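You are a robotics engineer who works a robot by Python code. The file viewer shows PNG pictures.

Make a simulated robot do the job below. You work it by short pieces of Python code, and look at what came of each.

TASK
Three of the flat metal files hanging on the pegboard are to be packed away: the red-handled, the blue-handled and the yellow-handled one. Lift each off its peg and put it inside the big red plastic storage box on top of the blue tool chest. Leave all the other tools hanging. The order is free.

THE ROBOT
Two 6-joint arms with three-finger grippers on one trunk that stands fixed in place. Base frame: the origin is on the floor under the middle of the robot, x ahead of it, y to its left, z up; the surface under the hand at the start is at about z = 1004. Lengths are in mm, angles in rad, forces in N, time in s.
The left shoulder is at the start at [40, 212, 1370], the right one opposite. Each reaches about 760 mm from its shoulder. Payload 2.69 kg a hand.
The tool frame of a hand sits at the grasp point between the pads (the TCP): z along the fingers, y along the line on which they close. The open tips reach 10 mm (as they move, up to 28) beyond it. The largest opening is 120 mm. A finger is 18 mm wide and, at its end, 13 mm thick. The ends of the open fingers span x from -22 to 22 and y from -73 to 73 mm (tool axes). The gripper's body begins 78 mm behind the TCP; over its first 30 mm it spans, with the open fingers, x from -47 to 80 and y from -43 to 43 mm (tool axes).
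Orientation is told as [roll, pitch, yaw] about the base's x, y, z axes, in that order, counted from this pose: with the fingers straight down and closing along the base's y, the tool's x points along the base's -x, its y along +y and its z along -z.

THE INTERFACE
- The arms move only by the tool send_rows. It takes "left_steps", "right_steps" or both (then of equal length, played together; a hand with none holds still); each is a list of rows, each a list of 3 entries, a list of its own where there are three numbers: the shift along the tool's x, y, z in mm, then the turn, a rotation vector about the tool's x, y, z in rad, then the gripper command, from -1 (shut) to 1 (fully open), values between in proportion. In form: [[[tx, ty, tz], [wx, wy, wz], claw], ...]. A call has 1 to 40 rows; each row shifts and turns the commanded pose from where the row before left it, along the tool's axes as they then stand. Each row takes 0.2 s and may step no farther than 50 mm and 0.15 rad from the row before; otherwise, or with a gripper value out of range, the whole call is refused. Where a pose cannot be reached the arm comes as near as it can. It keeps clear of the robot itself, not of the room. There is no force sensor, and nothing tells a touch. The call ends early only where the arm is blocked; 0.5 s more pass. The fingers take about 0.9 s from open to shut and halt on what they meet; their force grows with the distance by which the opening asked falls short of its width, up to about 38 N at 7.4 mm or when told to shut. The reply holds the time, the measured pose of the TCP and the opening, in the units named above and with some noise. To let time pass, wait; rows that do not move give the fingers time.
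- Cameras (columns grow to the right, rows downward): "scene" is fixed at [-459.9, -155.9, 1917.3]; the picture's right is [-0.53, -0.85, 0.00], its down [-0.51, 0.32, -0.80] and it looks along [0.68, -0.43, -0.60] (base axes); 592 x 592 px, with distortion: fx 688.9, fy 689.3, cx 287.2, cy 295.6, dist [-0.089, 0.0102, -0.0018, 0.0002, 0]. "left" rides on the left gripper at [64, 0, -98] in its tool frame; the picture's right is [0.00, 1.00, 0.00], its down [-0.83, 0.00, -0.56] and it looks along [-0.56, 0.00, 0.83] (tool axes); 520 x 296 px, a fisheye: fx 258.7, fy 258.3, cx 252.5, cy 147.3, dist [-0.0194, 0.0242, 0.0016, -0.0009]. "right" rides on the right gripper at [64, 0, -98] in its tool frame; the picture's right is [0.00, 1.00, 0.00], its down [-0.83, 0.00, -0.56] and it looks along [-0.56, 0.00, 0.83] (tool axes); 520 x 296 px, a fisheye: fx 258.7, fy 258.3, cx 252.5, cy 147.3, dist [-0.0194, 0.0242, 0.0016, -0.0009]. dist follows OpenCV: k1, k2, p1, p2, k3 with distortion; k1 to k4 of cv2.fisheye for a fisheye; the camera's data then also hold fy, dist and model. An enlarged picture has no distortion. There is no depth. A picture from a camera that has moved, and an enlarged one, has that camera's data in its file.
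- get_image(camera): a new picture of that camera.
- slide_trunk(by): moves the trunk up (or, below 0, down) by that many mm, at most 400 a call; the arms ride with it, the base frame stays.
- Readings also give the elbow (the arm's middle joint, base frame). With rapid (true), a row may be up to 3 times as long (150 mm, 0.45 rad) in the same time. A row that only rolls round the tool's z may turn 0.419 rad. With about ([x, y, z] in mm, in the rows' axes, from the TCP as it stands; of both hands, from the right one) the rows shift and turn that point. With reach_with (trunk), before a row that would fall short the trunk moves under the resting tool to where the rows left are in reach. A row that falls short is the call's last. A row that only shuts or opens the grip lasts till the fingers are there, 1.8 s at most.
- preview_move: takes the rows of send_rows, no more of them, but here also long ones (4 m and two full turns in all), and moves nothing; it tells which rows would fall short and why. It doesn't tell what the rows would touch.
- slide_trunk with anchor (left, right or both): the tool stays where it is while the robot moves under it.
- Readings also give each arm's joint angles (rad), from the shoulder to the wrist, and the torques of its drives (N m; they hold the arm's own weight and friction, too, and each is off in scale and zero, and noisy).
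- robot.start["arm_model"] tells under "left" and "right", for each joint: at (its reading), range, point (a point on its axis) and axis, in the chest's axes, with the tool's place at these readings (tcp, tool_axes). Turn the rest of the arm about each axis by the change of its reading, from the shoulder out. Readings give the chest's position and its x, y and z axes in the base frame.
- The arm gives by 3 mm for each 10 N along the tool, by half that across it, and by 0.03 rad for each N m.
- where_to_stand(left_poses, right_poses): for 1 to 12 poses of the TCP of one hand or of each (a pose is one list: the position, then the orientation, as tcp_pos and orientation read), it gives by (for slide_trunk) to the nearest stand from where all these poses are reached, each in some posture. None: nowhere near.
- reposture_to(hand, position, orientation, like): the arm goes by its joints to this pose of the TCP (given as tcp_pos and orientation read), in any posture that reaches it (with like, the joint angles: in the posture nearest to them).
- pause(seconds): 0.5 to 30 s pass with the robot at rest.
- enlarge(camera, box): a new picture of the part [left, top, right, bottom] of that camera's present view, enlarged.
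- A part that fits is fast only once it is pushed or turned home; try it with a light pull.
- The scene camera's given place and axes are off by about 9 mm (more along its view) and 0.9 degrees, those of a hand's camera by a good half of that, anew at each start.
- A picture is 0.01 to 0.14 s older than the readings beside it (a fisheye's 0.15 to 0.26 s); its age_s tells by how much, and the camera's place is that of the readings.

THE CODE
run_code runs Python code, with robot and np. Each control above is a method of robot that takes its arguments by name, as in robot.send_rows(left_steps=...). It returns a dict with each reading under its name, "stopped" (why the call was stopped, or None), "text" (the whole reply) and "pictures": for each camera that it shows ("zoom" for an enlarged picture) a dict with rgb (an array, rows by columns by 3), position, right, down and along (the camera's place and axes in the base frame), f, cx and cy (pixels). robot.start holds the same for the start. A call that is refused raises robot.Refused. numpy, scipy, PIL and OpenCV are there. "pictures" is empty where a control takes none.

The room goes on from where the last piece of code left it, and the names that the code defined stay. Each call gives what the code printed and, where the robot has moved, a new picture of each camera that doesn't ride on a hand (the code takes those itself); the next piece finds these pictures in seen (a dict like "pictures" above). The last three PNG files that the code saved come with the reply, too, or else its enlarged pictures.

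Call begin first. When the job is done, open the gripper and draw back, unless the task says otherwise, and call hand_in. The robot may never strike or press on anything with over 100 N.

Request:
begin()

```text
The code runs in /workdir/runs/start0.
time: 0.0
left_tcp_pos: [521.8, 388.1, 1295.1]
left_orientation: [0.0, 0.001, -0.002]
left_grip_width: 119.9
left_joint angles: [1.845, 0.337, 0.0, 0.04, -0.094, -1.869, -0.353]
left_joint torques: [14.09, -2.44, 0.54, 3.78, -0.17, 0.17, -0.28]
left_elbow: [299.9, 311.5, 1470.4]
right_tcp_pos: [366.7, -391.6, 1334.9]
right_orientation: [0.001, 0.0, 0.001]
right_grip_width: 120.2
right_joint angles: [-0.26, 2.538, 0.0, 1.578, 2.538, -1.304, 0.005]
right_joint torques: [8.99, 6.09, 0.17, -3.29, 0.12, -0.17, -0.05]
right_elbow: [128.7, -378.3, 1596.1]
trunk travel left (down, up): [-497.0, 0.0]
chest position: [0.7, -0.6, 1370.6]
chest axes: [[1.0, -0.0002, -0.0002], [0.0002, 1.0, 0.0], [0.0002, 0.0, 1.0]]
at 0 s; pictures: scene
```

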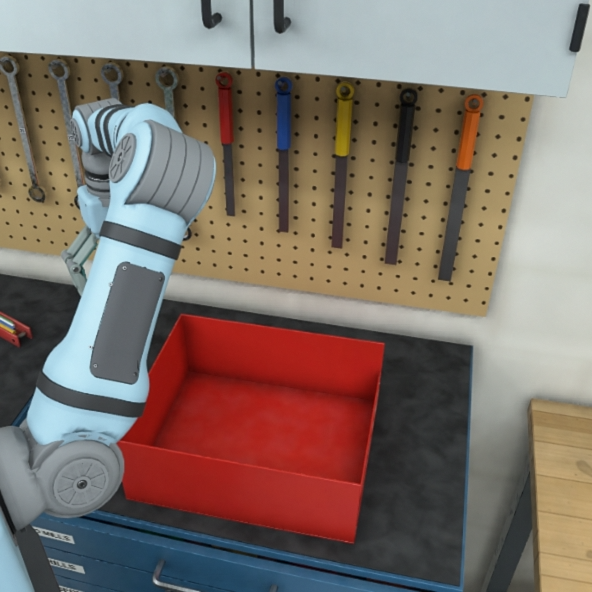

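```python
import json
from PIL import Image
print(robot.start.keys())
print(json.dumps(robot.start['arm_model'], default=lambda o: o.tolist() if hasattr(o,'tolist') else str(o)))
for c in ['left','right']:
    r=robot.get_image(camera=c)
    p=r['pictures'][c]
    print({k:v for k,v in p.items() if k!='rgb'})
    Image.fromarray(p['rgb']).resize((1040,592)).save(c+'.png')
r=robot.enlarge(camera='scene',box=[190,40,510,300])
p=r['pictures']['zoom']
print({k:v for k,v in p.items() if k!='rgb'}, p['rgb'].shape)
Image.fromarray(p['rgb']).save('z.png')
print({k:v for k,v in robot.start['pictures']['scene'].items() if k!='rgb'})
```

```text
dict_keys(['stopped', 'text', 'time', 'left_tcp_pos', 'left_orientation', 'left_grip_width', 'left_joint angles', 'left_joint torques', 'left_elbow', 'right_tcp_pos', 'right_orientation', 'right_grip_width', 'right_joint angles', 'right_joint torques', 'right_elbow', 'trunk travel left (down, up)', 'chest position', 'chest axes', 'pictures', 'arm_model'])
{"left": {"at": [1.84464, 0.33632, 0.0, 0.03997, -0.09355, -1.86995, -0.35221], "range": [[-1.15192, 2.96706], [-0.40143, 2.56563], [0.0, 0.0], [0.03491, 2.51327], [-2.86234, 2.86234], [-2.00713, 2.00713], [-3.00197, 3.00197]], "point": [[39.7, 147.4, 0.1], [39.7, 212.1, 0.1], [119.6, 241.1, 22.6], [298.6, 308.8, 101.7], [375.7, 334.4, 97.7], [521.4, 387.9, 145.4], [521.4, 387.9, 90.4]], "axis": [[0.0, -1.0, 0.0], [-0.2706, 0.0, 0.9627], [0.0, 0.0, 0.0], [0.3177, -0.944, 0.0893], [-0.8972, -0.3297, -0.2937], [0.3449, -0.9386, 0.0], [0.001, 0.0004, 1.0]], "slides": [false, false, false, false, false, false, false], "tcp": [521.2, 387.8, -75.0], "tool_axes": [[-1.0, 0.0001, 0.001], [0.0001, 1.0, -0.0004], [-0.001, -0.0004, -1.0]]}, "right": {"at": [-0.26005, 2.53823, 0.0, 1.57813, 2.53719,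 -1.30463, 0.00454], "range": [[-1.15192, 2.96706], [-0.40143, 2.56563], [0.0, 0.0], [0.03491, 2.51327], [-2.86234, 2.86234], [-2.00713, 2.00713], [-3.00197, 3.00197]], "point": [[39.7, -147.4, 0.1], [39.7, -212.0, 0.1], [58.3, -261.9, 70.1], [128.5, -378.4, 226.3], [208.3, -393.8, 228.2], [365.1, -393.1, 185.5], [365.1, -393.1, 130.5]], "axis": [[0.0, -1.0, 0.0], [-0.9664, 0.0, 0.2569], [0.0, 0.0, 0.0], [0.1458, 0.8234, 0.5483], [0.9649, 0.0042, -0.2627], [0.0043, -1.0, 0.0], [0.0003, 0.0, -1.0]], "slides": [false, false, false, false, false, false, false], "tcp": [365.1, -393.1, -34.9], "tool_axes": [[-1.0, 0.0002, -0.0003], [0.0002, 1.0, 0.0], [0.0003, 0.0, -1.0]]}}
{'position': array([ 457.7,  387.7, 1394.5]), 'right': array([ 5.4e-03,  1.0e+00, -7.0e-04]), 'down': array([ 0.8317, -0.0041,  0.5551]), 'along': array([ 0.5551, -0.0036, -0.8317]), 'f': 258.7, 'cx': 252.5, 'cy': 147.3, 'fy': 258.3, 'dist': array([-0.0194,  0.0242,  0.0016, -0.0009]), 'model': 'fisheye', 'age_s': 0.215}
{'position': array([ 303. , -393.6, 1432.3]), 'right': array([-4.2e-03,  1.0e+00,  7.0e-04]), 'down': array([0.8313, 0.003 , 0.5559]), 'along': array([ 0.5559,  0.0029, -0.8313]), 'f': 258.7, 'cx': 252.5, 'cy': 147.3, 'fy': 258.3, 'dist': array([-0.0194,  0.0242,  0.0016, -0.0009]), 'model': 'fisheye', 'age_s': 0.215}
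{'position': array([-459.9, -155.9, 1917.3]), 'right': array([-0.5309, -0.8475,  0.    ]), 'down': array([-0.5073,  0.3178, -0.8011]), 'along': array([ 0.6789, -0.4253, -0.5986]), 'f': 1251.5, 'cx': 178.8, 'cy': 528.3, 'age_s': 0.088} (592, 592, 3)
{'position': array([-459.9, -155.9, 1917.3]), 'right': array([-0.5309, -0.8475,  0.    ]), 'down': array([-0.5073,  0.3178, -0.8011]), 'along': array([ 0.6789, -0.4253, -0.5986]), 'f': 688.9, 'cx': 287.2, 'cy': 295.6, 'fy': 689.3, 'dist': array([-0.089 ,  0.0102, -0.0018,  0.0002,  0.    ]), 'model': 'radial', 'age_s': 0.088}
at 0 s; pictures: left.png, right.png, z.png
```

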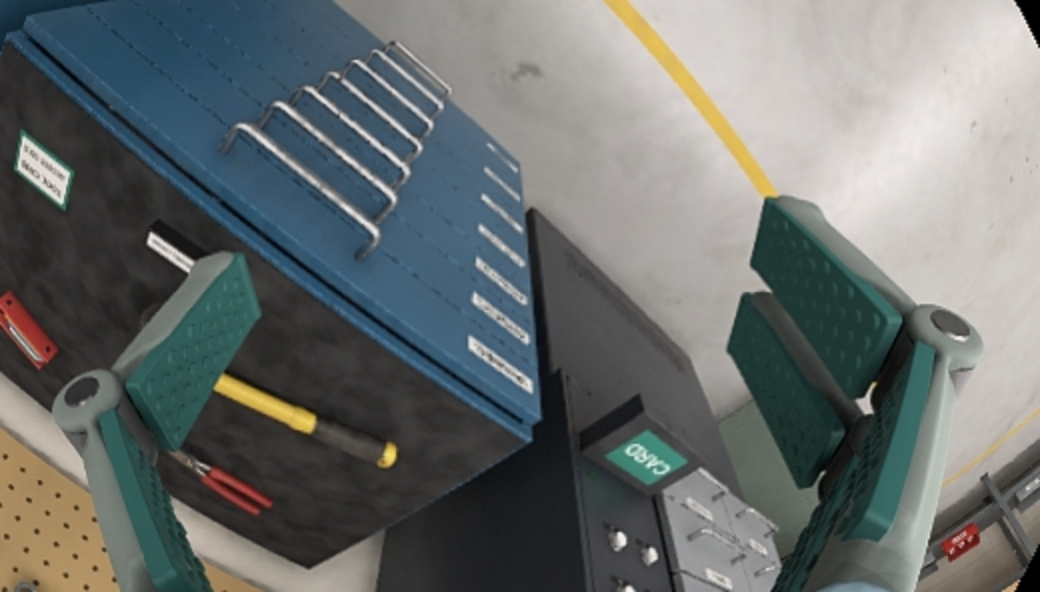

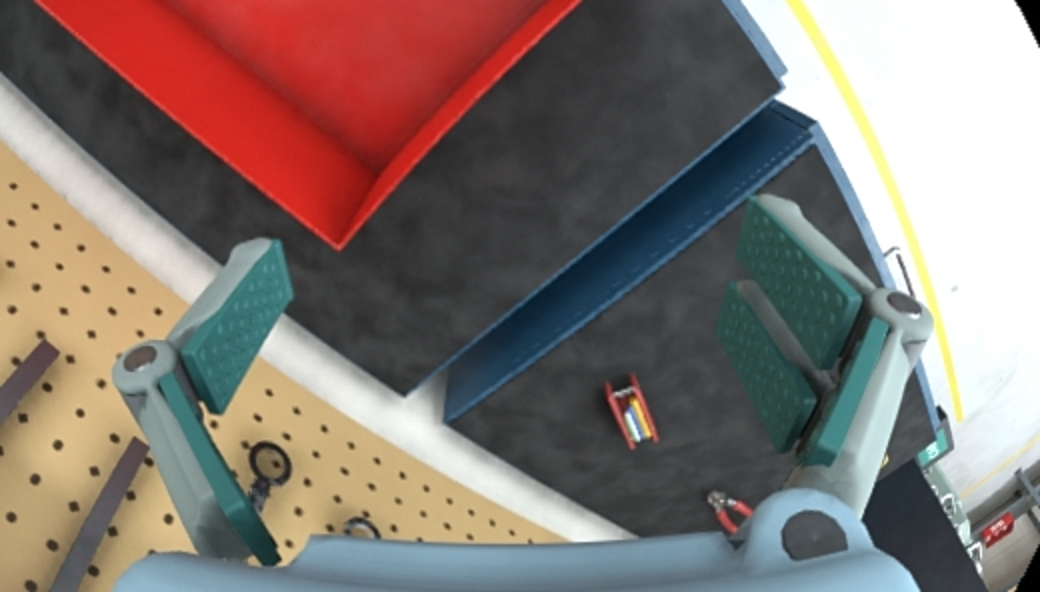

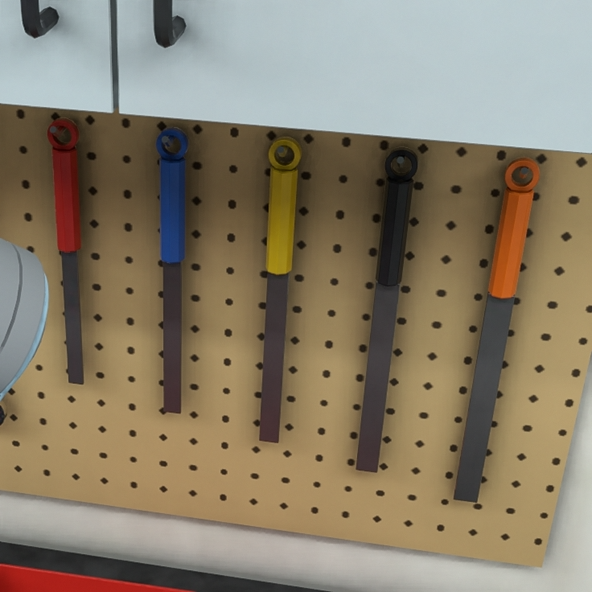

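```python
import cv2
from scipy.spatial.transform import Rotation as Rot
np.set_printoptions(precision=3,suppress=True,linewidth=150)
def Kof(p): return np.array([[p['f'],0,p['cx']],[0,p.get('fy',p['f']),p['cy']],[0,0,1.]])
def ray(p,u,v):
    K=Kof(p); pt=np.array([[[u,v]]],float)
    m=p.get('model')
    if m=='fisheye': n=cv2.fisheye.undistortPoints(pt,K,np.array(p['dist'],float))[0,0]
    elif m=='radial': n=cv2.undistortPoints(pt,K,np.array(p['dist'],float))[0,0]
    else: n=[(u-K[0,2])/K[0,0],(v-K[1,2])/K[1,1]]
    d=np.array(p['right'])*n[0]+np.array(p['down'])*n[1]+np.array(p['along'])
    return np.array(p['position'],float),d/np.linalg.norm(d)
def proj(p,X):
    X=np.atleast_2d(np.array(X,float))-p['position']
    c=np.stack([X@p['right'],X@p['down'],X@p['along']],1)
    K=Kof(p); m=p.get('model')
    if m=='fisheye':
        r=np.hypot(c[:,0],c[:,1]); th=np.arctan2(r,c[:,2]); k=p['dist']
        td=th*(1+k[0]*th**2+k[1]*th**4+k[2]*th**6+k[3]*th**8)
        return np.stack([K[0,0]*td*c[:,0]/r+K[0,2],K[1,1]*td*c[:,1]/r+K[1,2]],1)
    return cv2.projectPoints(c,np.zeros(3),np.zeros(3),K,np.array(p['dist'],float) if m else None)[0][:,0]
def onz(p,u,v,z):
    o,d=ray(p,u,v); return o+d*(z-o[2])/d[2]
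def onplane(p,u,v,P,n):
    o,d=ray(p,u,v); return o+d*((np.array(P)-o)@n)/(d@n)
def tri(obs):
    A=np.zeros((3,3));b=np.zeros(3);rs=[ray(*o) for o in obs]
    for o,d in rs:
        M=np.eye(3)-np.outer(d,d);A+=M;b+=M@o
    X=np.linalg.solve(A,b)
    return X,[float(np.linalg.norm(np.cross(X-o,d))) for o,d in rs]
S=robot.start['pictures']['scene']
R0=robot.get_image(camera='right')['pictures']['right']
for n,uv in dict(tbr=(473,347),tfr=(461,588),tf2=(100,512),tb2=(180,302),boxfr=(354,542),boxfl=(126,499)).items():
    print(n,onz(S,*uv,1004))
print('hand',onz(R0,202,197,1004),onz(R0,391,45,1004), onz(R0,0,36,1004))
print('box back left top',tri([(S,181,314),(R0,170,124.5)]))
print('red tip',tri([(S,231,215),(R0,71,220)]))
print('blue tip',tri([(S,283.5,232),(R0,26,173)]))
for n,uv in dict(bl=(181,314),br=(384,343),fr=(361,485),fl=(122,441)).items():
    print(n,onz(S,*uv,1124))
```

```text
tbr [  228.333 -1031.378  1004.   ]
tfr [-150.202 -643.905 1004.   ]
tf2 [ 249.119 -251.483 1004.   ]
tb2 [ 680.742 -593.112 1004.   ]
boxfr [  -5.116 -559.93  1004.   ]
boxfl [ 251.26  -296.365 1004.   ]
hand [ 730.997 -510.553 1004.   ] [ 366.859 -143.995 1004.   ] [ 291.782 -957.69  1004.   ]
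box back left top (array([ 451.258, -499.799, 1160.486]), [4.582480119853659, 4.582480119853508])
red tip (array([ 589.03 , -684.274, 1229.633]), [8.735239857302297, 8.735239857302101])
blue tip (array([ 506.499, -752.713, 1213.427]), [6.8241161147955625, 6.8241161147958085])
bl [ 496.227 -521.573 1124.   ]
br [ 230.614 -790.129 1124.   ]
fr [   4.822 -570.271 1124.   ]
fl [ 261.103 -312.835 1124.   ]
at 0 s; pictures: none, as the robot has not moved
```

```python
from scipy.optimize import least_squares
AM=robot.start['arm_model']
Rb=np.diag([-1.,1,-1])
def o2R(o): return Rot.from_euler('xyz',o).as_matrix()@Rb
def R2o(R): return Rot.from_matrix(R@Rb.T).as_euler('xyz')
def fk(h,q,cz=1370.6):
    m=AM[h]; R=np.eye(3); T=np.zeros(3); pts=[]
    for i in range(7):
        p=np.array(m['point'][i]); a=np.array(m['axis'][i],float)
        pts.append(R@p+T)
        if np.linalg.norm(a)<.5: continue
        Ri=Rot.from_rotvec(a/np.linalg.norm(a)*(q[i]-m['at'][i])).as_matrix()
        T=T+R@(p-Ri@p); R=R@Ri
    c=np.array([0.7,-0.6,cz])
    return R@np.array(m['tcp'])+T+c, R@np.array(m['tool_axes']).T, np.array(pts)+c
IDX=[0,1,3,4,5,6]
def ik(h,P,R,q0,cz=1370.6):
    rg=np.array(AM[h]['range'])[IDX]
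    def full(x):
        q=np.zeros(7);q[IDX]=x;return q
    def f(x):
        p,r,_=fk(h,full(x),cz)
        return np.r_[p-P,200*Rot.from_matrix(r@R.T).as_rotvec()]
    x0=np.clip(np.array(q0)[IDX],rg[:,0]+1e-4,rg[:,1]-1e-4)
    s=least_squares(f,x0,bounds=(rg[:,0],rg[:,1]),max_nfev=60)
    return full(s.x),np.linalg.norm(s.fun)
def ikall(h,P,R,cz=1370.6,N=25):
    rg=np.array(AM[h]['range']); rs=np.random.RandomState(0); out=[]
    for i in range(N):
        q,e=ik(h,P,R,rs.uniform(rg[:,0],rg[:,1]),cz)
        if e<1 and not any(np.abs(q-o).max()<.05 for o in out): out.append(q)
    return out
def setwall(deg):
    global n,t,Z,Wm
    a=np.radians(deg); n=np.array([np.cos(a),np.sin(a),0]); t=np.array([-np.sin(a),np.cos(a),0]); Z=np.array([0,0,1.]); Wm=np.stack([n,t,Z])
setwall(-44)
def W(a,b,c): return a*n+b*t+c*Z
def toW(X): return np.array(X)@Wm.T
def Rw(pitch_down=0,yaw=0,roll=0):
    # tool z toward wall, tool x down; degrees
    R=np.stack([-Z,t,n],1)
    return Rot.from_rotvec(Z*np.radians(yaw)).as_matrix()@Rot.from_rotvec(t*np.radians(pitch_down)).as_matrix()@R@Rot.from_rotvec([0,0,np.radians(roll)]).as_matrix()
print(np.linalg.det(Rw()))
print(toW(fk('right',robot.start['right_joint angles'])[2]))
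for name,P,R in [('look',W(650,-170,1350),Rw()),('red',W(865,-82,1420),Rw()),('yel',W(865,-290,1420),Rw()),('box',W(560,-220,1030),Rw(90,0))]:
    print(name)
    for q in ikall('right',P,R,N=14):
        pts=toW(fk('right',q)[2]); print('  ',q,'elbow',pts[3].round(),'wrist',pts[5].round())
for uv in [(225,80),(283,86),(345,92),(408,96),(473,103),(231,215),(283.5,232),(337,247),(486,316),(566,96),(0,50)]:
    print(uv,toW(onplane(S,*uv,W(880,0,0),n)))
for uv in [(181,314),(384,343),(361,485),(122,441)]: print(toW(onz(S,*uv,1130)))
```

```text
1.0
[[ 131.871  -78.398 1370.7  ]
 [ 176.746 -124.867 1370.7  ]
 [ 224.796 -147.858 1440.69 ]
 [ 356.238 -182.935 1596.867]
 [ 424.344 -138.588 1598.777]
 [ 536.664  -29.166 1556.102]
 [ 536.657  -29.097 1501.102]]
look
red
   [ 0.999  0.807  0.     1.193 -0.06  -0.794  0.444] elbow [ 457. -148. 1284.] wrist [ 645.  -82. 1420.]
yel
   [ 0.645  1.362  0.     0.956  0.755 -0.42   0.242] elbow [ 418. -291. 1339.] wrist [ 645. -290. 1420.]
   [ 0.644  1.362  0.     0.956 -2.387  0.42  -2.899] elbow [ 418. -291. 1339.] wrist [ 645. -290. 1420.]
   [-0.207  1.779  0.     0.956 -0.003 -0.175  1.867] elbow [ 404. -304. 1424.] wrist [ 645. -290. 1420.]
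box
(225, 80) [ 880.     -90.499 1515.486]
(283, 86) [ 880.    -191.364 1512.209]
(345, 92) [ 880.    -296.206 1509.974]
(408, 96) [ 880.    -399.71  1511.773]
(473, 103) [ 880.    -504.522 1509.328]
(231, 215) [ 880.     -88.377 1251.103]
(283.5, 232) [ 880.    -191.342 1225.977]
(337, 247) [ 880.    -295.615 1205.838]
(486, 316) [ 880.    -595.078 1086.628]
(566, 96) [ 880.    -645.527 1534.351]
(0, 50) [ 880.     332.061 1546.21 ]
[ 712.148  -33.514 1130.   ]
[ 707.67  -408.351 1130.   ]
[ 394.907 -407.057 1130.   ]
[ 400.388  -46.592 1130.   ]
at 0 s; pictures: none, as the robot has not moved
```

```python
def show(name,P,R,cz=1370.6,h='right',N=14):
    print(name,cz)
    for q in ikall(h,P,R,cz,N=N):
        pts=toW(fk(h,q,cz)[2]); print('  ',q.round(2),'elbow',pts[3].round(),'wrist',pts[5].round())
for a in [700,750,800]:
    show(f'look{a}',W(a,-190,1400),Rw())
show('look far',W(700,-290,1400),Rw())
show('box',W(560,-220,1030),Rw(90,0),1250)
show('box',W(560,-220,1030),Rw(90,0),1370.6)
show('box',W(560,-220,1030),Rw(90,0),1150)
show('over',W(560,-220,1250),Rw(90,0),1370.6)
show('over',W(600,-220,1250),Rw(45,0),1370.6)
print(toW(robot.start['right_tcp_pos']))
```

```text
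look700 1370.6
look750 1370.6
look800 1370.6
look far 1370.6
box 1250
box 1370.6
box 1150
over 1370.6
over 1370.6
[ 535.81   -26.962 1334.9  ]
at 0 s; pictures: none, as the robot has not moved
```

```python
P=W(560,-220,1030);R=Rw(90,0)
print(robot.where_to_stand(right_poses=[list(P)+list(R2o(R))])['text'])
for nm,P,R in [('look',W(700,-190,1400),Rw()),('look',W(800,-190,1400),Rw()),('red',W(865,-90,1460),Rw()),('over',W(560,-220,1250),Rw(90))]:
    print(nm,robot.where_to_stand(right_poses=[list(P)+list(R2o(R))])['text'])
    rs=np.random.RandomState(0); rg=np.array(AM['right']['range'])
    for i in range(4):
        q,e=ik('right',P,R,rs.uniform(rg[:,0],rg[:,1])); print(q,e)
print(fk('right',robot.start['right_joint angles'])[:2])
```

```text
by: -300.0
solution.py:74: UserWarning: Gimbal lock detected. Setting third angle to zero since it is not possible to uniquely determine all angles.
look by: -200.0
[ 0.182  1.571  0.     2.032  0.142 -1.468  1.398] 62.174219452603616
[ 1.07   1.332  0.     1.311 -2.255  1.384  3.002] 142.81292209096276
[1.154 0.791 0.    1.853 2.862 1.985 3.002] 149.92749443667475
[2.295 0.871 0.    0.035 2.862 1.214 2.813] 191.40094756357087
look by: -100.0
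[ 0.124  1.571  0.     1.57   0.13  -0.822  1.392] 16.032614325732048
[ 0.124  1.571  0.     1.57   0.13  -0.822  1.392] 16.03261441893976
[1.98  0.83  0.    0.035 2.862 0.694 3.002] 126.28203279397565
[1.98  0.83  0.    0.035 2.862 0.694 3.002] 126.28203282225101
red by: 0.0
[ 1.131  0.805  0.     1.15  -0.016 -0.839  0.323] 2.4462821473136405e-13
[ 1.31   0.839  0.     0.879 -2.82   0.73   3.002] 44.74737330389854
[1.917 0.684 0.    0.035 2.862 0.462 3.002] 68.9728317374797
[1.917 0.684 0.    0.035 2.862 0.462 3.002] 68.97283173894701
over by: -100.0
[ 0.356  1.612  0.     1.481 -1.552  2.007 -2.465] 22.96909448318007
[ 2.018  0.752  0.     2.513 -2.68  -2.007  3.002] 324.65305527702145
[ 0.435 -0.096  0.     2.513  1.648  2.007  2.578] 261.0234395660784
[ 0.356  1.611  0.     1.481  1.589 -2.007  0.676] 22.943528739219964
(array([ 365.956, -393.56 , 1335.702]), array([[-1.   ,  0.001,  0.001],
       [ 0.001,  1.   ,  0.001],
       [-0.001,  0.001, -1.   ]]))
at 0 s; pictures: scene
```

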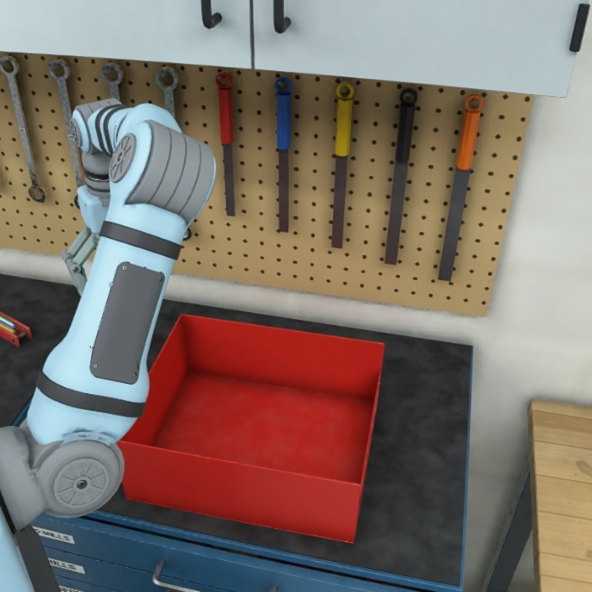

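```python
import warnings; warnings.filterwarnings('ignore')
def un(v): v=np.array(v,float); return v/np.linalg.norm(v)
def rot(a,th): return Rot.from_rotvec(a*th).as_matrix()
def sp1(a,p,q):
    p=p-a*(a@p);q=q-a*(a@q); return np.arctan2(a@np.cross(p,q),p@q)
def sp2(a1,a2,p,q):
    c=a1@a2; al=(c*(a2@p)-a1@q)/(c*c-1); be=(c*(a1@q)-a2@p)/(c*c-1); x=np.cross(a1,a2)
    g=(p@p-al*al-be*be-2*al*be*c)/(x@x)
    if g<0: return []
    out=[]
    for s in (1,-1):
        z=al*a1+be*a2+s*np.sqrt(g)*x
        out.append((sp1(a1,z,q),sp1(a2,p,z)))
    return out
def aik(h,P,R,cz=1370.6):
    m=AM[h]; pt=np.array(m['point']); ax=[un(a) if np.linalg.norm(a)>.5 else None for a in m['axis']]; at=np.array(m['at']); rg=np.array(m['range'])
    R0_=np.array(m['tool_axes']).T; U,_,V=np.linalg.svd(R0_); R0_=U@V
    Rd=R@R0_.T; w=np.array(P)-[0.7,-0.6,cz]+Rd@(pt[5]-m['tcp'])-pt[1]
    u=pt[5]-pt[3]; v=pt[1]-pt[3]; a=ax[3]; up=u-a*(a@u); vp=v-a*(a@v); d2=w@w-(a@(u-v))**2
    c=(up@up+vp@vp-d2)/2/np.linalg.norm(up)/np.linalg.norm(vp)
    if abs(c)>1: return []
    out=[]
    for s in (1,-1):
        t3=sp1(a,up,vp)+s*np.arccos(c); p=rot(a,t3)@u-v
        for t0,t1 in sp2(ax[0],ax[1],p,w):
            Rr=(rot(ax[0],t0)@rot(ax[1],t1)@rot(a,t3)).T@Rd
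            for t4,t5 in sp2(ax[4],ax[5],ax[6],Rr@ax[6]):
                Q=(rot(ax[4],t4)@rot(ax[5],t5)).T@Rr; t6=sp1(ax[6],ax[5],Q@ax[5])
                q=at+[t0,t1,0,t3,t4,t5,t6]; q=(q+np.pi)%(2*np.pi)-np.pi
                if np.all(q>=rg[:,0]-1e-6) and np.all(q<=rg[:,1]+1e-6): out.append(q)
    return out
def show(name,P,R,czs=(1370.6,1300,1250,1200,1150,1100),h='right'):
    print(name)
    for cz in czs:
        for q in aik(h,P,R,cz):
            pts=toW(fk(h,q,cz)[2]); print('  ',cz,q.round(2),'elbow',pts[3].round(),'wrist',pts[5].round())
show('start',np.array(robot.start['right_tcp_pos']),o2R([0,0,0]))
show('look',W(720,-190,1440),Rw())
show('red',W(865,-90,1450),Rw())
show('yel',W(865,-295,1450),Rw())
show('box',W(600,-130,1030),Rw(90))
show('box2',W(620,-220,1030),Rw(90))
show('over',W(620,-220,1200),Rw(90))
```

```text
start
   1370.6 [-0.26  2.54  0.    1.58  2.54 -1.3   0.01] elbow [ 356. -181. 1598.] wrist [ 536.  -27. 1555.]
look
   1200 [ 1.4   1.08  0.    1.63  0.31 -1.51  0.13] elbow [ 458. -214. 1204.] wrist [ 500. -190. 1440.]
   1200 [ 0.41  2.06  0.    1.63  0.85 -0.89  1.06] elbow [ 335. -332. 1337.] wrist [ 500. -190. 1440.]
   1200 [ 0.41  2.06  0.    1.63 -2.29  0.89 -2.08] elbow [ 335. -332. 1337.] wrist [ 500. -190. 1440.]
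   1150 [ 1.71  0.88  0.    1.44  0.1  -1.54 -0.11] elbow [ 464. -160. 1204.] wrist [ 500. -190. 1440.]
   1150 [ 0.28  2.27  0.    1.44  1.1  -0.74  1.01] elbow [ 315. -305. 1338.] wrist [ 500. -190. 1440.]
   1150 [ 0.28  2.27  0.    1.44 -2.04  0.74 -2.14] elbow [ 315. -305. 1338.] wrist [ 500. -190. 1440.]
   1100 [ 1.98  0.73  0.    1.19 -0.08 -1.47 -0.26] elbow [ 449. -132. 1212.] wrist [ 500. -190. 1440.]
   1100 [ 0.16  2.42  0.    1.19  1.44 -0.64  0.78] elbow [ 306. -270. 1321.] wrist [ 500. -190. 1440.]
   1100 [ 0.16  2.42  0.    1.19 -1.7   0.65 -2.36] elbow [ 306. -270. 1321.] wrist [ 500. -190. 1440.]
red
   1370.6 [ 1.09  0.81  0.    1.16 -0.02 -0.83  0.35] elbow [ 463. -145. 1303.] wrist [ 645.  -90. 1450.]
   1370.6 [-0.66  2.33  0.    1.16  0.3  -0.57  2.27] elbow [ 429. -177. 1513.] wrist [ 645.  -90. 1450.]
   1370.6 [-0.66  2.33  0.    1.16 -2.85  0.57 -0.87] elbow [ 429. -177. 1513.] wrist [ 645.  -90. 1450.]
   1300 [ 1.38  0.74  0.    1.02 -0.04 -0.88  0.16] elbow [ 471. -117. 1286.] wrist [ 645.  -90. 1450.]
   1300 [-0.59  2.4   0.    1.02  0.62 -0.43  1.95] elbow [ 418. -169. 1464.] wrist [ 645.  -90. 1450.]
   1300 [-0.59  2.4   0.    1.02 -2.52  0.43 -1.19] elbow [ 418. -169. 1464.] wrist [ 645.  -90. 1450.]
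   1250 [ 1.61  0.68  0.    0.83 -0.11 -0.86  0.05] elbow [ 468. -101. 1287.] wrist [ 645.  -90. 1450.]
   1250 [-0.6   2.46  0.    0.83  1.08 -0.33  1.52] elbow [ 414. -153. 1422.] wrist [ 645.  -90. 1450.]
   1250 [-0.6   2.46  0.    0.83 -2.07  0.33 -1.63] elbow [ 414. -153. 1422.] wrist [ 645.  -90. 1450.]
   1200 [ 1.94  0.61  0.    0.44 -0.28 -0.72 -0.  ] elbow [ 448.  -98. 1312.] wrist [ 645.  -90. 1450.]
   1200 [-0.73  2.53  0.    0.44  2.05 -0.34  0.6 ] elbow [ 423. -121. 1361.] wrist [ 645.  -90. 1450.]
   1200 [-0.73  2.53  0.    0.44 -1.09  0.34 -2.54] elbow [ 423. -121. 1361.] wrist [ 645.  -90. 1450.]
yel
   1370.6 [ 0.91  1.3   0.    0.9   0.78 -0.54 -0.02] elbow [ 429. -274. 1345.] wrist [ 645. -295. 1450.]
   1370.6 [-0.21  1.84  0.    0.9   0.34 -0.12  1.57] elbow [ 404. -298. 1441.] wrist [ 645. -295. 1450.]
   1370.6 [-0.21  1.84  0.    0.9  -2.81  0.12 -1.57] elbow [ 404. -298. 1441.] wrist [ 645. -295. 1450.]
   1300 [ 1.53  1.13  0.    0.69  0.55 -0.74 -0.39] elbow [ 452. -227. 1323.] wrist [ 645. -295. 1450.]
   1300 [ 1.53  1.13  0.    0.69 -2.59  0.74  2.75] elbow [ 452. -227. 1323.] wrist [ 645. -295. 1450.]
   1300 [-0.33  2.01  0.    0.69  2.19 -0.11 -0.09] elbow [ 409. -269. 1410.] wrist [ 645. -295. 1450.]
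box
   1370.6 [ 0.26  1.    0.    1.43  0.97 -1.75  0.64] elbow [ 396. -255. 1223.] wrist [ 600. -130. 1250.]
   1370.6 [ 0.26  1.    0.    1.43 -2.17  1.75 -2.5 ] elbow [ 396. -255. 1223.] wrist [ 600. -130. 1250.]
   1370.6 [-1.02  2.15  0.    1.43  2.32 -0.64  0.56] elbow [ 456. -197. 1431.] wrist [ 600. -130. 1250.]
   1370.6 [-1.02  2.15  0.    1.43 -0.83  0.64 -2.58] elbow [ 456. -197. 1431.] wrist [ 600. -130. 1250.]
   1300 [ 0.36  1.1   0.    1.52  1.08 -1.9   0.72] elbow [ 410. -263. 1185.] wrist [ 600. -130. 1250.]
   1300 [ 0.36  1.1   0.    1.52 -2.06  1.9  -2.43] elbow [ 410. -263. 1185.] wrist [ 600. -130. 1250.]
   1300 [-0.68  2.04  0.    1.52  2.08 -0.91  0.71] elbow [ 434. -240. 1386.] wrist [ 600. -130. 1250.]
   1300 [-0.68  2.04  0.    1.52 -1.06  0.91 -2.44] elbow [ 434. -240. 1386.] wrist [ 600. -130. 1250.]
   1250 [-0.49  2.02  0.    1.53  2.03 -1.1   0.73] elbow [ 421. -257. 1348.] wrist [ 600. -130. 1250.]
   1250 [-0.49  2.02  0.    1.53 -1.11  1.1  -2.41] elbow [ 421. -257. 1348.] wrist [ 600. -130. 1250.]
   1200 [-0.35  2.04  0.    1.51  2.06 -1.24  0.72] elbow [ 410. -263. 1315.] wrist [ 600. -130. 1250.]
   1200 [-0.35  2.04  0.    1.51 -1.08  1.24 -2.43] elbow [ 410. -263. 1315.] wrist [ 600. -130. 1250.]
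   1150 [-0.28  2.11  0.    1.46  2.14 -1.35  0.67] elbow [ 400. -259. 1288.] wrist [ 600. -130. 1250.]
   1150 [-0.28  2.11  0.    1.46 -1.01  1.35 -2.47] elbow [ 400. -259. 1288.] wrist [ 600. -130. 1250.]
   1100 [-0.24  2.2   0.    1.36  2.23 -1.45  0.6 ] elbow [ 390. -247. 1262.] wrist [ 600. -130. 1250.]
   1100 [-0.24  2.2   0.    1.36 -0.91  1.45 -2.54] elbow [ 390. -247. 1262.] wrist [ 600. -130. 1250.]
box2
   1370.6 [ 0.08  1.21  0.    1.22  1.21 -1.53  0.44] elbow [ 393. -298. 1271.] wrist [ 620. -220. 1250.]
   1370.6 [ 0.08  1.21  0.    1.22 -1.93  1.53 -2.7 ] elbow [ 393. -298. 1271.] wrist [ 620. -220. 1250.]
   1370.6 [-0.97  1.93  0.    1.22  2.29 -0.79  0.29] elbow [ 440. -253. 1406.] wrist [ 620. -220. 1250.]
   1370.6 [-0.97  1.93  0.    1.22 -0.85  0.79 -2.85] elbow [ 440. -253. 1406.] wrist [ 620. -220. 1250.]
   1300 [ 0.02  1.43  0.    1.32  1.43 -1.55  0.52] elbow [ 399. -314. 1259.] wrist [ 620. -220. 1250.]
   1300 [ 0.02  1.43  0.    1.32 -1.71  1.55 -2.63] elbow [ 399. -314. 1259.] wrist [ 620. -220. 1250.]
   1300 [-0.4   1.71  0.    1.32  1.81 -1.22  0.5 ] elbow [ 408. -305. 1327.] wrist [ 620. -220. 1250.]
   1300 [-0.4   1.71  0.    1.32 -1.33  1.22 -2.64] elbow [ 408. -305. 1327.] wrist [ 620. -220. 1250.]
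   1200 [ 0.41  1.43  0.    1.32  1.32 -1.93  0.5 ] elbow [ 409. -304. 1173.] wrist [ 620. -220. 1250.]
   1200 [ 0.41  1.43  0.    1.32 -1.82  1.93 -2.64] elbow [ 409. -304. 1173.] wrist [ 620. -220. 1250.]
   1200 [-0.02  1.71  0.    1.32  1.71 -1.59  0.52] elbow [ 399. -314. 1242.] wrist [ 620. -220. 1250.]
   1200 [-0.02  1.71  0.    1.32 -1.43  1.59 -2.63] elbow [ 399. -314. 1242.] wrist [ 620. -220. 1250.]
   1150 [-0.06  1.87  0.    1.26  1.87 -1.6   0.47] elbow [ 395. -304. 1234.] wrist [ 620. -220. 1250.]
   1150 [-0.06  1.87  0.    1.26 -1.27  1.6  -2.68] elbow [ 395. -304. 1234.] wrist [ 620. -220. 1250.]
   1100 [-0.11  2.01  0.    1.15  2.02 -1.64  0.39] elbow [ 391. -287. 1221.] wrist [ 620. -220. 1250.]
   1100 [-0.11  2.01  0.    1.15 -1.12  1.64 -2.75] elbow [ 391. -287. 1221.] wrist [ 620. -220. 1250.]
over
   1370.6 [ 0.4   1.43  0.    1.32  1.33 -1.93  0.5 ] elbow [ 408. -305. 1343.] wrist [ 620. -220. 1420.]
   1370.6 [ 0.4   1.43  0.    1.32 -1.81  1.93 -2.64] elbow [ 408. -305. 1343.] wrist [ 620. -220. 1420.]
   1370.6 [-0.02  1.71  0.    1.32  1.71 -1.59  0.52] elbow [ 399. -314. 1412.] wrist [ 620. -220. 1420.]
   1370.6 [-0.02  1.71  0.    1.32 -1.43  1.59 -2.63] elbow [ 399. -314. 1412.] wrist [ 620. -220. 1420.]
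   1300 [-0.08  1.93  0.    1.22  1.93 -1.62  0.44] elbow [ 393. -298. 1400.] wrist [ 620. -220. 1420.]
   1300 [-0.08  1.93  0.    1.22 -1.21  1.62 -2.7 ] elbow [ 393. -298. 1400.] wrist [ 620. -220. 1420.]
   1250 [-0.14  2.07  0.    1.09  2.08 -1.67  0.35] elbow [ 389. -278. 1384.] wrist [ 620. -220. 1420.]
   1250 [-0.14  2.07  0.    1.09 -1.07  1.67 -2.79] elbow [ 389. -278. 1384.] wrist [ 620. -220. 1420.]
   1200 [-0.23  2.2   0.    0.9   2.21 -1.75  0.23] elbow [ 389. -251. 1361.] wrist [ 620. -220. 1420.]
   1200 [-0.23  2.2   0.    0.9  -0.93  1.75 -2.91] elbow [ 389. -251. 1361.] wrist [ 620. -220. 1420.]
   1150 [-0.4   2.32  0.    0.54  2.34 -1.91  0.04] elbow [ 401. -208. 1322.] wrist [ 620. -220. 1420.]
at 0 s; pictures: none, as the robot has not moved
```

```python
show('leftview',W(380,380,1400),Rw(30,-40),h='left',czs=(1370.6,))
show('leftview',W(350,450,1400),Rw(30,-40),h='left',czs=(1370.6,))
show('leftview',W(400,300,1400),Rw(30,-40),h='left',czs=(1370.6,))
print(toW(robot.start['left_tcp_pos']))
L0=robot.get_image(camera='left')['pictures']['left']
for uv in [(3,20),(265,219),(154,284),(193,265)]: print(toW(onz(L0,*uv,1004)))
```

```text
leftview
   1370.6 [ 1.42 -0.03  0.    0.97  1.11 -1.87 -0.78] elbow [  99.  379. 1354.] wrist [ 234.  503. 1510.]
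   1370.6 [ 1.42 -0.03  0.    0.97 -2.03  1.87  2.36] elbow [  99.  379. 1354.] wrist [ 234.  503. 1510.]
leftview
   1370.6 [ 1.58  0.12  0.    0.57  1.13 -1.86 -1.06] elbow [  68.  407. 1402.] wrist [ 204.  573. 1510.]
   1370.6 [ 1.58  0.12  0.    0.57 -2.02  1.86  2.09] elbow [  68.  407. 1402.] wrist [ 204.  573. 1510.]
leftview
   1370.6 [ 1.31 -0.21  0.    1.25  0.99 -1.89 -0.59] elbow [ 130.  333. 1325.] wrist [ 254.  423. 1510.]
   1370.6 [ 1.31 -0.21  0.    1.25 -2.15  1.89  2.55] elbow [ 130.  333. 1325.] wrist [ 254.  423. 1510.]
[ 105.755  641.649 1295.1  ]
[ 370.311  211.061 1004.   ]
[ 372.658  935.078 1004.   ]
[ 932.857  932.12  1004.   ]
[ 680.366  941.714 1004.   ]
at 0 s; pictures: none, as the robot has not moved
```

```python
last={}
def keep(r):
    global last
    last=r
    if r.get('stopped'): print('STOPPED',r['stopped'])
    return r
def state():
    return keep(robot.get_image(camera='scene'))
def pose(h,r=None):
    r=r or last
    return np.array(r[h+'_tcp_pos']),o2R(r[h+'_orientation'])
def snap(c,fn=None,flip=True,sc=2):
    p=robot.get_image(camera=c)['pictures'][c]
    if fn:
        im=Image.fromarray(p['rgb']); im=im.resize((im.width*sc,im.height*sc),Image.LANCZOS); im.save(fn)
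    return p
def zoom(c,box,fn=None):
    p=robot.enlarge(camera=c,box=[int(b) for b in box])['pictures']['zoom']
    if fn: Image.fromarray(p['rgb']).save(fn)
    return p
P=W(370,400,1400);R=Rw(28,-40)
r=keep(robot.reposture_to(hand='left',position=list(P),orientation=list(R2o(R)),like=[1.42,-0.03,0,0.97,1.11,-1.87,-0.78]))
print(r['text'])
L1=snap('left','l.png')
```

```text
Traceback (most recent call last):
  File "code8", line 22, in <module>
    r=keep(robot.reposture_to(hand='left',position=list(P),orientation=list(R2o(R)),like=[1.42,-0.03,0,0.97,1.11,-1.87,-0.78]))
           ~~~~~~~~~~~~~~~~~~^^^^^^^^^^^^^^^^^^^^^^^^^^^^^^^^^^^^^^^^^^^^^^^^^^^^^^^^^^^^^^^^^^^^^^^^^^^^^^^^^^^^^^^^^^^^^^^^^
Refused: it found no way there; nothing moved
at 0 s; pictures: scene
```

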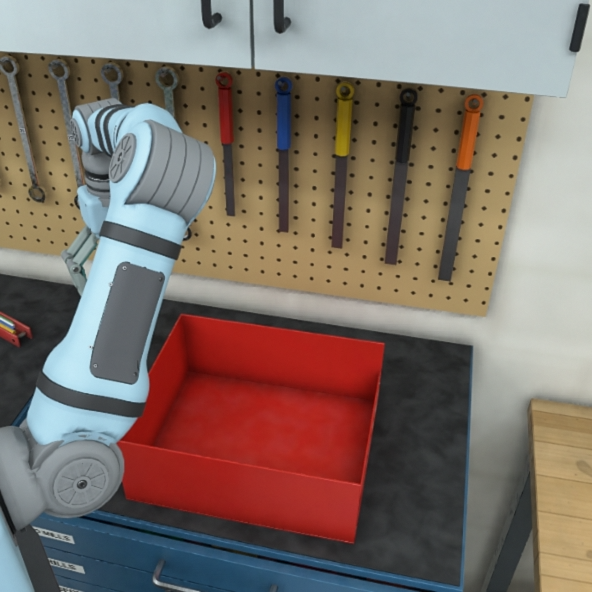

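```python
def orth(R):
    U,_,V=np.linalg.svd(R); return U@V
def lin(P0,R0,P1,R1,mm=25,rad=0.08):
    rv=Rot.from_matrix(R0.T@R1).as_rotvec()
    N=max(1,int(np.ceil(max(np.linalg.norm(P1-P0)/mm,np.linalg.norm(rv)/rad))))
    return [(P0+(P1-P0)*i/N,R0@Rot.from_rotvec(rv*i/N).as_matrix()) for i in range(1,N+1)]
def jpath(h,q0,q1,cz,step=0.06):
    q0=np.array(q0);q1=np.array(q1);N=int(np.ceil(np.abs(q1-q0).max()/step))
    return [(lambda f:(f[0],orth(f[1])))(fk(h,q0+(q1-q0)*i/N,cz)) for i in range(1,N+1)]
def rows(P,R,path,g):
    out=[]
    for P1,R1 in path:
        out.append([(R.T@(P1-P)).tolist(),Rot.from_matrix(R.T@R1).as_rotvec().tolist(),float(g)]);P,R=P1,R1
    return out
def track(h,path,q,cz,verbose=True):
    q=np.array(q); worst=0; log=[]
    for i,(P,R) in enumerate(path):
        s=aik(h,P,R,cz)
        if not s:
            print('no IK at',i,toW(P).round()); return None
        q1=min(s,key=lambda x:np.abs(x-q).sum()); worst=max(worst,np.abs(q1-q).max()); q=q1
        pts=toW(fk(h,q,cz)[2]); log.append(q)
        if verbose and (i%4==0 or i==len(path)-1): print(i,q.round(2),'el',pts[3].round(),'wr',pts[5].round(),'tcp',toW(P).round())
    print('largest joint step',round(worst,3)); return q
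state()
P0,R0_=pose('left'); cz=last['chest position'][2]
for P,R in [(W(350,480,1380),Rw(28,-15)),(W(370,400,1400),Rw(28,-25))]:
    show('v',P,R,h='left',czs=(cz,))
    q1=min(aik('left',P,R,cz),key=lambda x:np.abs(x-last['left_joint angles']).sum())
    path=jpath('left',last['left_joint angles'],q1,cz)
    print(len(path)); print(robot.preview_move(left_steps=rows(P0,R0_,path,1))['text'])
```

```text
Traceback (most recent call last):
  File "code9", line 26, in <module>
    P0,R0_=pose('left'); cz=last['chest position'][2]
           ~~~~^^^^^^^^
  File "code8", line 11, in pose
    return np.array(r[h+'_tcp_pos']),o2R(r[h+'_orientation'])
                    ~^^^^^^^^^^^^^^
KeyError: 'left_tcp_pos'
at 0 s; pictures: none, as the robot has not moved
```

```python
def state():
    return keep(robot.pause(seconds=0.5))
state()
P0,R0_=pose('left'); cz=last['chest position'][2]
for P,R in [(W(350,480,1380),Rw(28,-15)),(W(370,400,1400),Rw(28,-25))]:
    show('v',P,R,h='left',czs=(cz,))
    q1=min(aik('left',P,R,cz),key=lambda x:np.abs(x-last['left_joint angles']).sum())
    path=jpath('left',last['left_joint angles'],q1,cz)
    print(len(path)); print(robot.preview_move(left_steps=rows(P0,R0_,path,1))['text'])
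```

```text
v
   1370.6 [ 1.25  0.15  0.    1.27  1.   -1.72 -0.55] elbow [  56.  408. 1305.] wrist [ 162.  530. 1483.]
   1370.6 [ 1.25  0.15  0.    1.27 -2.14  1.72  2.59] elbow [  56.  408. 1305.] wrist [ 162.  530. 1483.]
21
every row is in reach
v
   1370.6 [ 1.28  0.    0.    1.33  1.02 -1.82 -0.51] elbow [  89.  381. 1312.] wrist [ 194.  482. 1503.]
   1370.6 [ 1.28  0.    0.    1.33 -2.12  1.82  2.63] elbow [  89.  381. 1312.] wrist [ 194.  482. 1503.]
22
every row is in reach
at 1 s; pictures: scene
```

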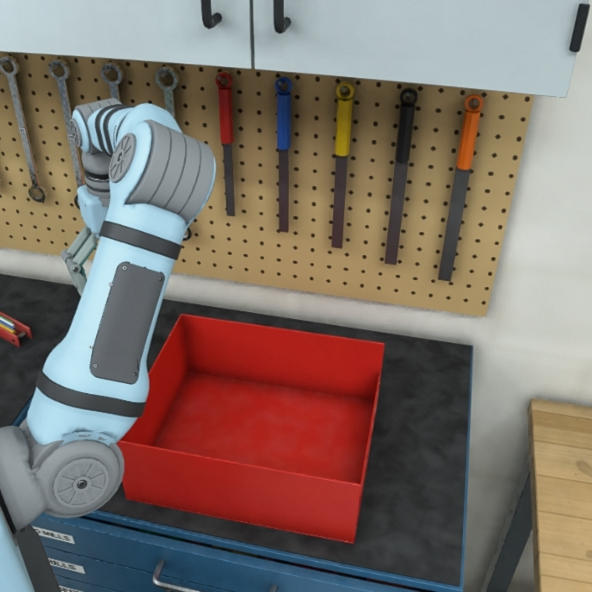

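```python
def send(h,rs,**k):
    for i in range(0,len(rs),40):
        r=keep(robot.send_rows(**{h+'_steps':rs[i:i+40]},**k))
        if r['stopped']: print(r['text']); break
    rep(h); return r
def rep(h):
    P,R=pose(h); print(h,'tcp(W)',toW(P).round(1),'z',toW(R[:,2]),'x',toW(R[:,0]),'grip',last[h+'_grip_width'],'q',np.round(last[h+'_joint angles'],2),'cz',last['chest position'][2], 'tq',last[h+'_joint torques'])
send('left',rows(P0,R0_,path,1))
L1=snap('left','l.png')
```

```text
left tcp(W) [ 372.6  400.9 1398.8] z [ 0.8   -0.371 -0.472] x [-0.429  0.198 -0.881] grip 119.9 q [ 1.28 -0.    0.    1.32  1.01 -1.81 -0.52] cz 1372.6 tq [14.74, -0.79, 0.49, 2.49, 0.56, 1.33, -0.33]
at 6 s; pictures: scene, l.png
```

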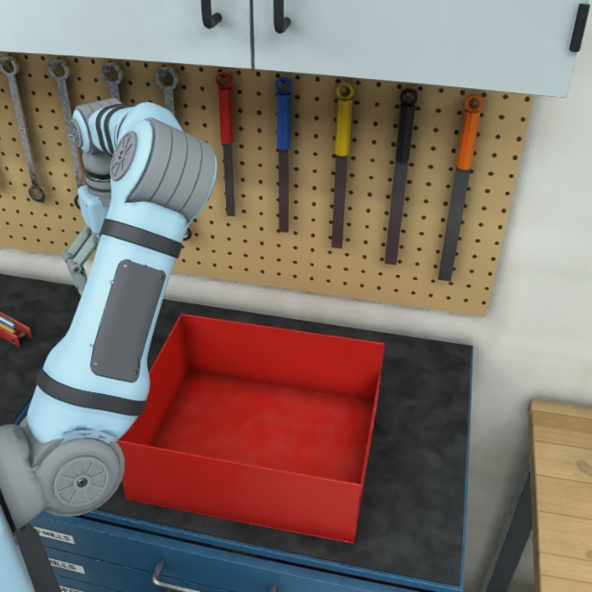

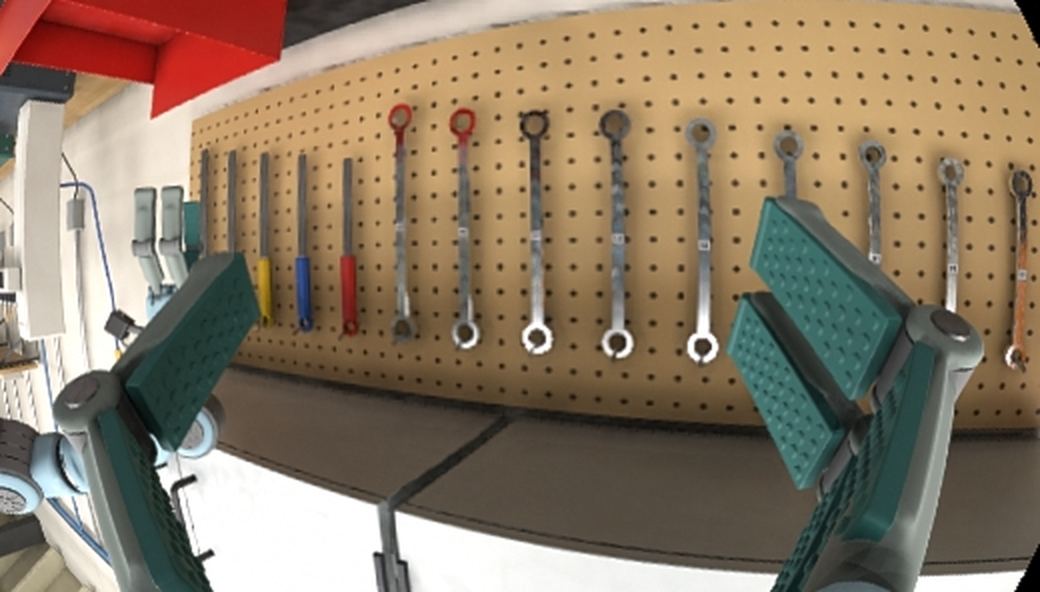

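```python
for nm,a,b in [('red ring',(225,80),(350,326)),('blue ring',(283,86),(306,322)),('red tip',(231,215),(348,158)),('blue tip',(283.5,232),(303,154)),('yel tip',(337,247),(265,153)),('box bl',(181,314),(279,60)),('box br',(384,343),(152,118)),('board br',(486,316),(191,120))]:
    X,e=tri([(S,*a),(L1,b[0]/2,b[1]/2)]); print(nm,toW(X).round(),np.round(e,1))
for uv in [(515,408),(1000,430),(235,366)]:
    print('cab back',toW(onplane(L1,uv[0]/2,uv[1]/2,W(895,0,0),n)).round())
for z in [1590,1610,1630]:
    print(z,[toW(onz(L1,uv[0]/2,uv[1]/2,z)).round() for uv in [(390,505),(220,447),(760,570)]],[toW(onz(S,*uv,z)).round() for uv in [(253,69),(566,96),(0,50)]])
ZL=zoom('left',[110,60,230,180],'z.png')
```

```text
red ring [ 867.  -96. 1517.] [3.1 3.1]
blue ring [ 864. -196. 1517.] [1.7 1.7]
red tip [ 865.  -94. 1256.] [3.8 3.8]
blue tip [ 861. -196. 1235.] [2.1 2.1]
yel tip [ 859. -298. 1218.] [1. 1.]
box bl [ 676.  -48. 1155.] [3.7 3.7]
box br [ 677. -409. 1155.] [0.7 0.7]
board br [ 865. -593. 1097.] [0.6 0.6]
cab back [ 895.  172. 1615.]
cab back [ 895.  838. 1601.]
cab back [ 895. -470. 1634.]
1590 [array([ 553.,  217., 1590.]), array([ 544.,   -3., 1590.]), array([ 562.,  491., 1590.])] [array([ 728., -180., 1590.]), array([ 720., -614., 1590.]), array([ 750.,  242., 1590.])]
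1610 [array([ 581.,  194., 1610.]), array([ 571.,  -48., 1610.]), array([ 591.,  495., 1610.])] [array([ 670., -196., 1610.]), array([ 662., -603., 1610.]), array([ 690.,  201., 1610.])]
1630 [array([ 609.,  171., 1630.]), array([ 599.,  -94., 1630.]), array([ 620.,  499., 1630.])] [array([ 612., -211., 1630.]), array([ 605., -592., 1630.]), array([ 631.,  160., 1630.])]
at 6 s; pictures: z.png
```

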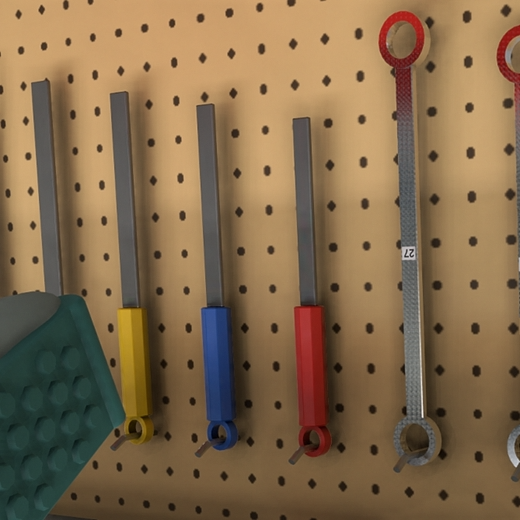

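```python
setwall(-45)
for nm,a,b in [('red ring',(225,80),(350,326)),('blue ring',(283,86),(306,322)),('yel tip',(337,247),(265,153)),('box bl',(181,314),(279,60)),('box br',(384,343),(152,118))]:
    X,e=tri([(S,*a),(L1,b[0]/2,b[1]/2)]); print(nm,toW(X).round(),np.round(e,1))
for uv in [(181,314),(384,343),(361,485),(122,441)]: print(toW(onz(S,*uv,1153)))
for pd in [0,10,20]:
  for tt in [-80,-180,-282]:
    show(f'{pd} {tt} pre',W(790,tt,1450),Rw(pd),czs=(1270,))
    show(f'{pd} {tt}',W(865,tt,1450),Rw(pd),czs=(1270,))
```

```text
red ring [ 868.  -80. 1517.] [3.1 3.1]
blue ring [ 867. -180. 1517.] [1.7 1.7]
yel tip [ 864. -283. 1218.] [1. 1.]
box bl [ 677.  -36. 1155.] [3.7 3.7]
box br [ 684. -397. 1155.] [0.7 0.7]
[ 685.526  -33.185 1153.   ]
[ 687.531 -397.092 1153.   ]
[ 383.928 -401.135 1153.   ]
[ 383.142  -51.161 1153.   ]
0 -80 pre
   1270 [ 1.27  0.8   0.    1.48 -0.01 -1.27  0.22] elbow [ 471. -128. 1236.] wrist [ 570.  -80. 1450.]
   1270 [-0.2   2.34  0.    1.48  0.62 -0.73  1.78] elbow [ 376. -223. 1464.] wrist [ 570.  -80. 1450.]
   1270 [-0.2   2.34  0.    1.48 -2.52  0.73 -1.36] elbow [ 376. -223. 1464.] wrist [ 570.  -80. 1450.]
0 -80
   1270 [ 1.51  0.71  0.    0.93 -0.09 -0.89  0.1 ] elbow [ 472. -100. 1283.] wrist [ 645.  -80. 1450.]
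   1270 [-0.58  2.43  0.    0.93  0.85 -0.39  1.73] elbow [ 416. -156. 1441.] wrist [ 645.  -80. 1450.]
   1270 [-0.58  2.43  0.    0.93 -2.3   0.39 -1.42] elbow [ 416. -156. 1441.] wrist [ 645.  -80. 1450.]
0 -180 pre
   1270 [ 1.13  1.16  0.    1.47  0.34 -1.17  0.28] elbow [ 452. -229. 1246.] wrist [ 570. -180. 1450.]
   1270 [ 1.13  1.16  0.    1.47 -2.8   1.17 -2.86] elbow [ 452. -229. 1246.] wrist [ 570. -180. 1450.]
   1270 [ 0.17  1.98  0.    1.47  0.64 -0.71  1.24] elbow [ 374. -307. 1389.] wrist [ 570. -180. 1450.]
   1270 [ 0.17  1.98  0.    1.47 -2.5   0.71 -1.9 ] elbow [ 374. -307. 1389.] wrist [ 570. -180. 1450.]
0 -180
   1270 [ 1.5   0.93  0.    0.91  0.19 -0.87 -0.07] elbow [ 470. -164. 1285.] wrist [ 645. -180. 1450.]
   1270 [-0.38  2.21  0.    0.91  0.88 -0.27  1.42] elbow [ 410. -224. 1422.] wrist [ 645. -180. 1450.]
   1270 [-0.38  2.21  0.    0.91 -2.26  0.27 -1.73] elbow [ 410. -224. 1422.] wrist [ 645. -180. 1450.]
0 -282 pre
0 -282
   1270 [ 1.73  1.07  0.    0.61  0.4  -0.77 -0.44] elbow [ 456. -209. 1320.] wrist [ 645. -282. 1450.]
   1270 [ 1.73  1.07  0.    0.61 -2.74  0.77  2.7 ] elbow [ 456. -209. 1320.] wrist [ 645. -282. 1450.]
   1270 [-0.35  2.07  0.    0.61  2.32 -0.18 -0.17] elbow [ 413. -252. 1393.] wrist [ 645. -282. 1450.]
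   1270 [-0.35  2.07  0.    0.61 -0.82  0.18  2.97] elbow [ 413. -252. 1393.] wrist [ 645. -282. 1450.]
10 -80 pre
   1270 [ 1.45  0.73  0.    1.34 -0.05 -1.43  0.1 ] elbow [ 473. -104. 1271.] wrist [ 573.  -80. 1488.]
   1270 [-0.22  2.41  0.    1.34  1.1  -0.64  1.41] elbow [ 369. -207. 1478.] wrist [ 573.  -80. 1488.]
   1270 [-0.22  2.41  0.    1.34 -2.05  0.64 -1.73] elbow [ 369. -207. 1478.] wrist [ 573.  -80. 1488.]
10 -80
   1270 [ 1.72  0.66  0.    0.7  -0.17 -0.99  0.03] elbow [ 465.  -90. 1333.] wrist [ 648.  -80. 1488.]
   1270 [-0.64  2.48  0.    0.7   1.8  -0.4   0.83] elbow [ 419. -136. 1440.] wrist [ 648.  -80. 1488.]
   1270 [-0.64  2.48  0.    0.7  -1.34  0.4  -2.31] elbow [ 419. -136. 1440.] wrist [ 648.  -80. 1488.]
10 -180 pre
   1270 [ 1.41  1.01  0.    1.33  0.24 -1.4   0.05] elbow [ 466. -186. 1273.] wrist [ 573. -180. 1488.]
   1270 [ 0.07  2.13  0.    1.33  1.09 -0.69  1.01] elbow [ 366. -286. 1427.] wrist [ 573. -180. 1488.]
   1270 [ 0.07  2.13  0.    1.33 -2.06  0.69 -2.13] elbow [ 366. -286. 1427.] wrist [ 573. -180. 1488.]
10 -180
   1270 [ 1.77  0.85  0.    0.68  0.03 -0.99 -0.17] elbow [ 465. -147. 1336.] wrist [ 648. -180. 1488.]
   1270 [-0.48  2.29  0.    0.68  1.98 -0.37  0.42] elbow [ 415. -196. 1429.] wrist [ 648. -180. 1488.]
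   1270 [-0.48  2.29  0.    0.68 -1.16  0.37 -2.72] elbow [ 415. -196. 1429.] wrist [ 648. -180. 1488.]
10 -282 pre
   1270 [ 1.47  1.22  0.    1.15  0.46 -1.29 -0.11] elbow [ 446. -244. 1287.] wrist [ 573. -282. 1488.]
   1270 [ 0.38  1.92  0.    1.15  1.23 -0.73  0.45] elbow [ 366. -324. 1373.] wrist [ 573. -282. 1488.]
   1270 [ 0.38  1.92  0.    1.15 -1.92  0.73 -2.7 ] elbow [ 366. -324. 1373.] wrist [ 573. -282. 1488.]
10 -282
20 -80 pre
   1270 [ 1.64  0.66  0.    1.13 -0.14 -1.54  0.01] elbow [ 468.  -86. 1314.] wrist [ 583.  -80. 1525.]
   1270 [-0.28  2.49  0.    1.13  1.65 -0.66  0.94] elbow [ 370. -184. 1486.] wrist [ 583.  -80. 1525.]
   1270 [-0.28  2.49  0.    1.13 -1.49  0.66 -2.2 ] elbow [ 370. -184. 1486.] wrist [ 583.  -80. 1525.]
20 -80
20 -180 pre
   1270 [ 1.67  0.88  0.    1.12  0.06 -1.54 -0.11] elbow [ 468. -153. 1316.] wrist [ 583. -180. 1525.]
   1270 [-0.05  2.26  0.    1.12  1.59 -0.72  0.66] elbow [ 366. -255. 1454.] wrist [ 583. -180. 1525.]
   1270 [-0.05  2.26  0.    1.12 -1.55  0.72 -2.48] elbow [ 366. -255. 1454.] wrist [ 583. -180. 1525.]
20 -180
20 -282 pre
   1270 [ 1.85  1.04  0.    0.9   0.13 -1.44 -0.33] elbow [ 453. -204. 1338.] wrist [ 583. -282. 1525.]
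   1270 [ 0.1   2.11  0.    0.9   1.72 -0.77  0.21] elbow [ 366. -291. 1422.] wrist [ 583. -282. 1525.]
   1270 [ 0.1   2.11  0.    0.9  -1.42  0.77 -2.93] elbow [ 366. -291. 1422.] wrist [ 583. -282. 1525.]
20 -282
at 6 s; pictures: none, as the robot has not moved
```

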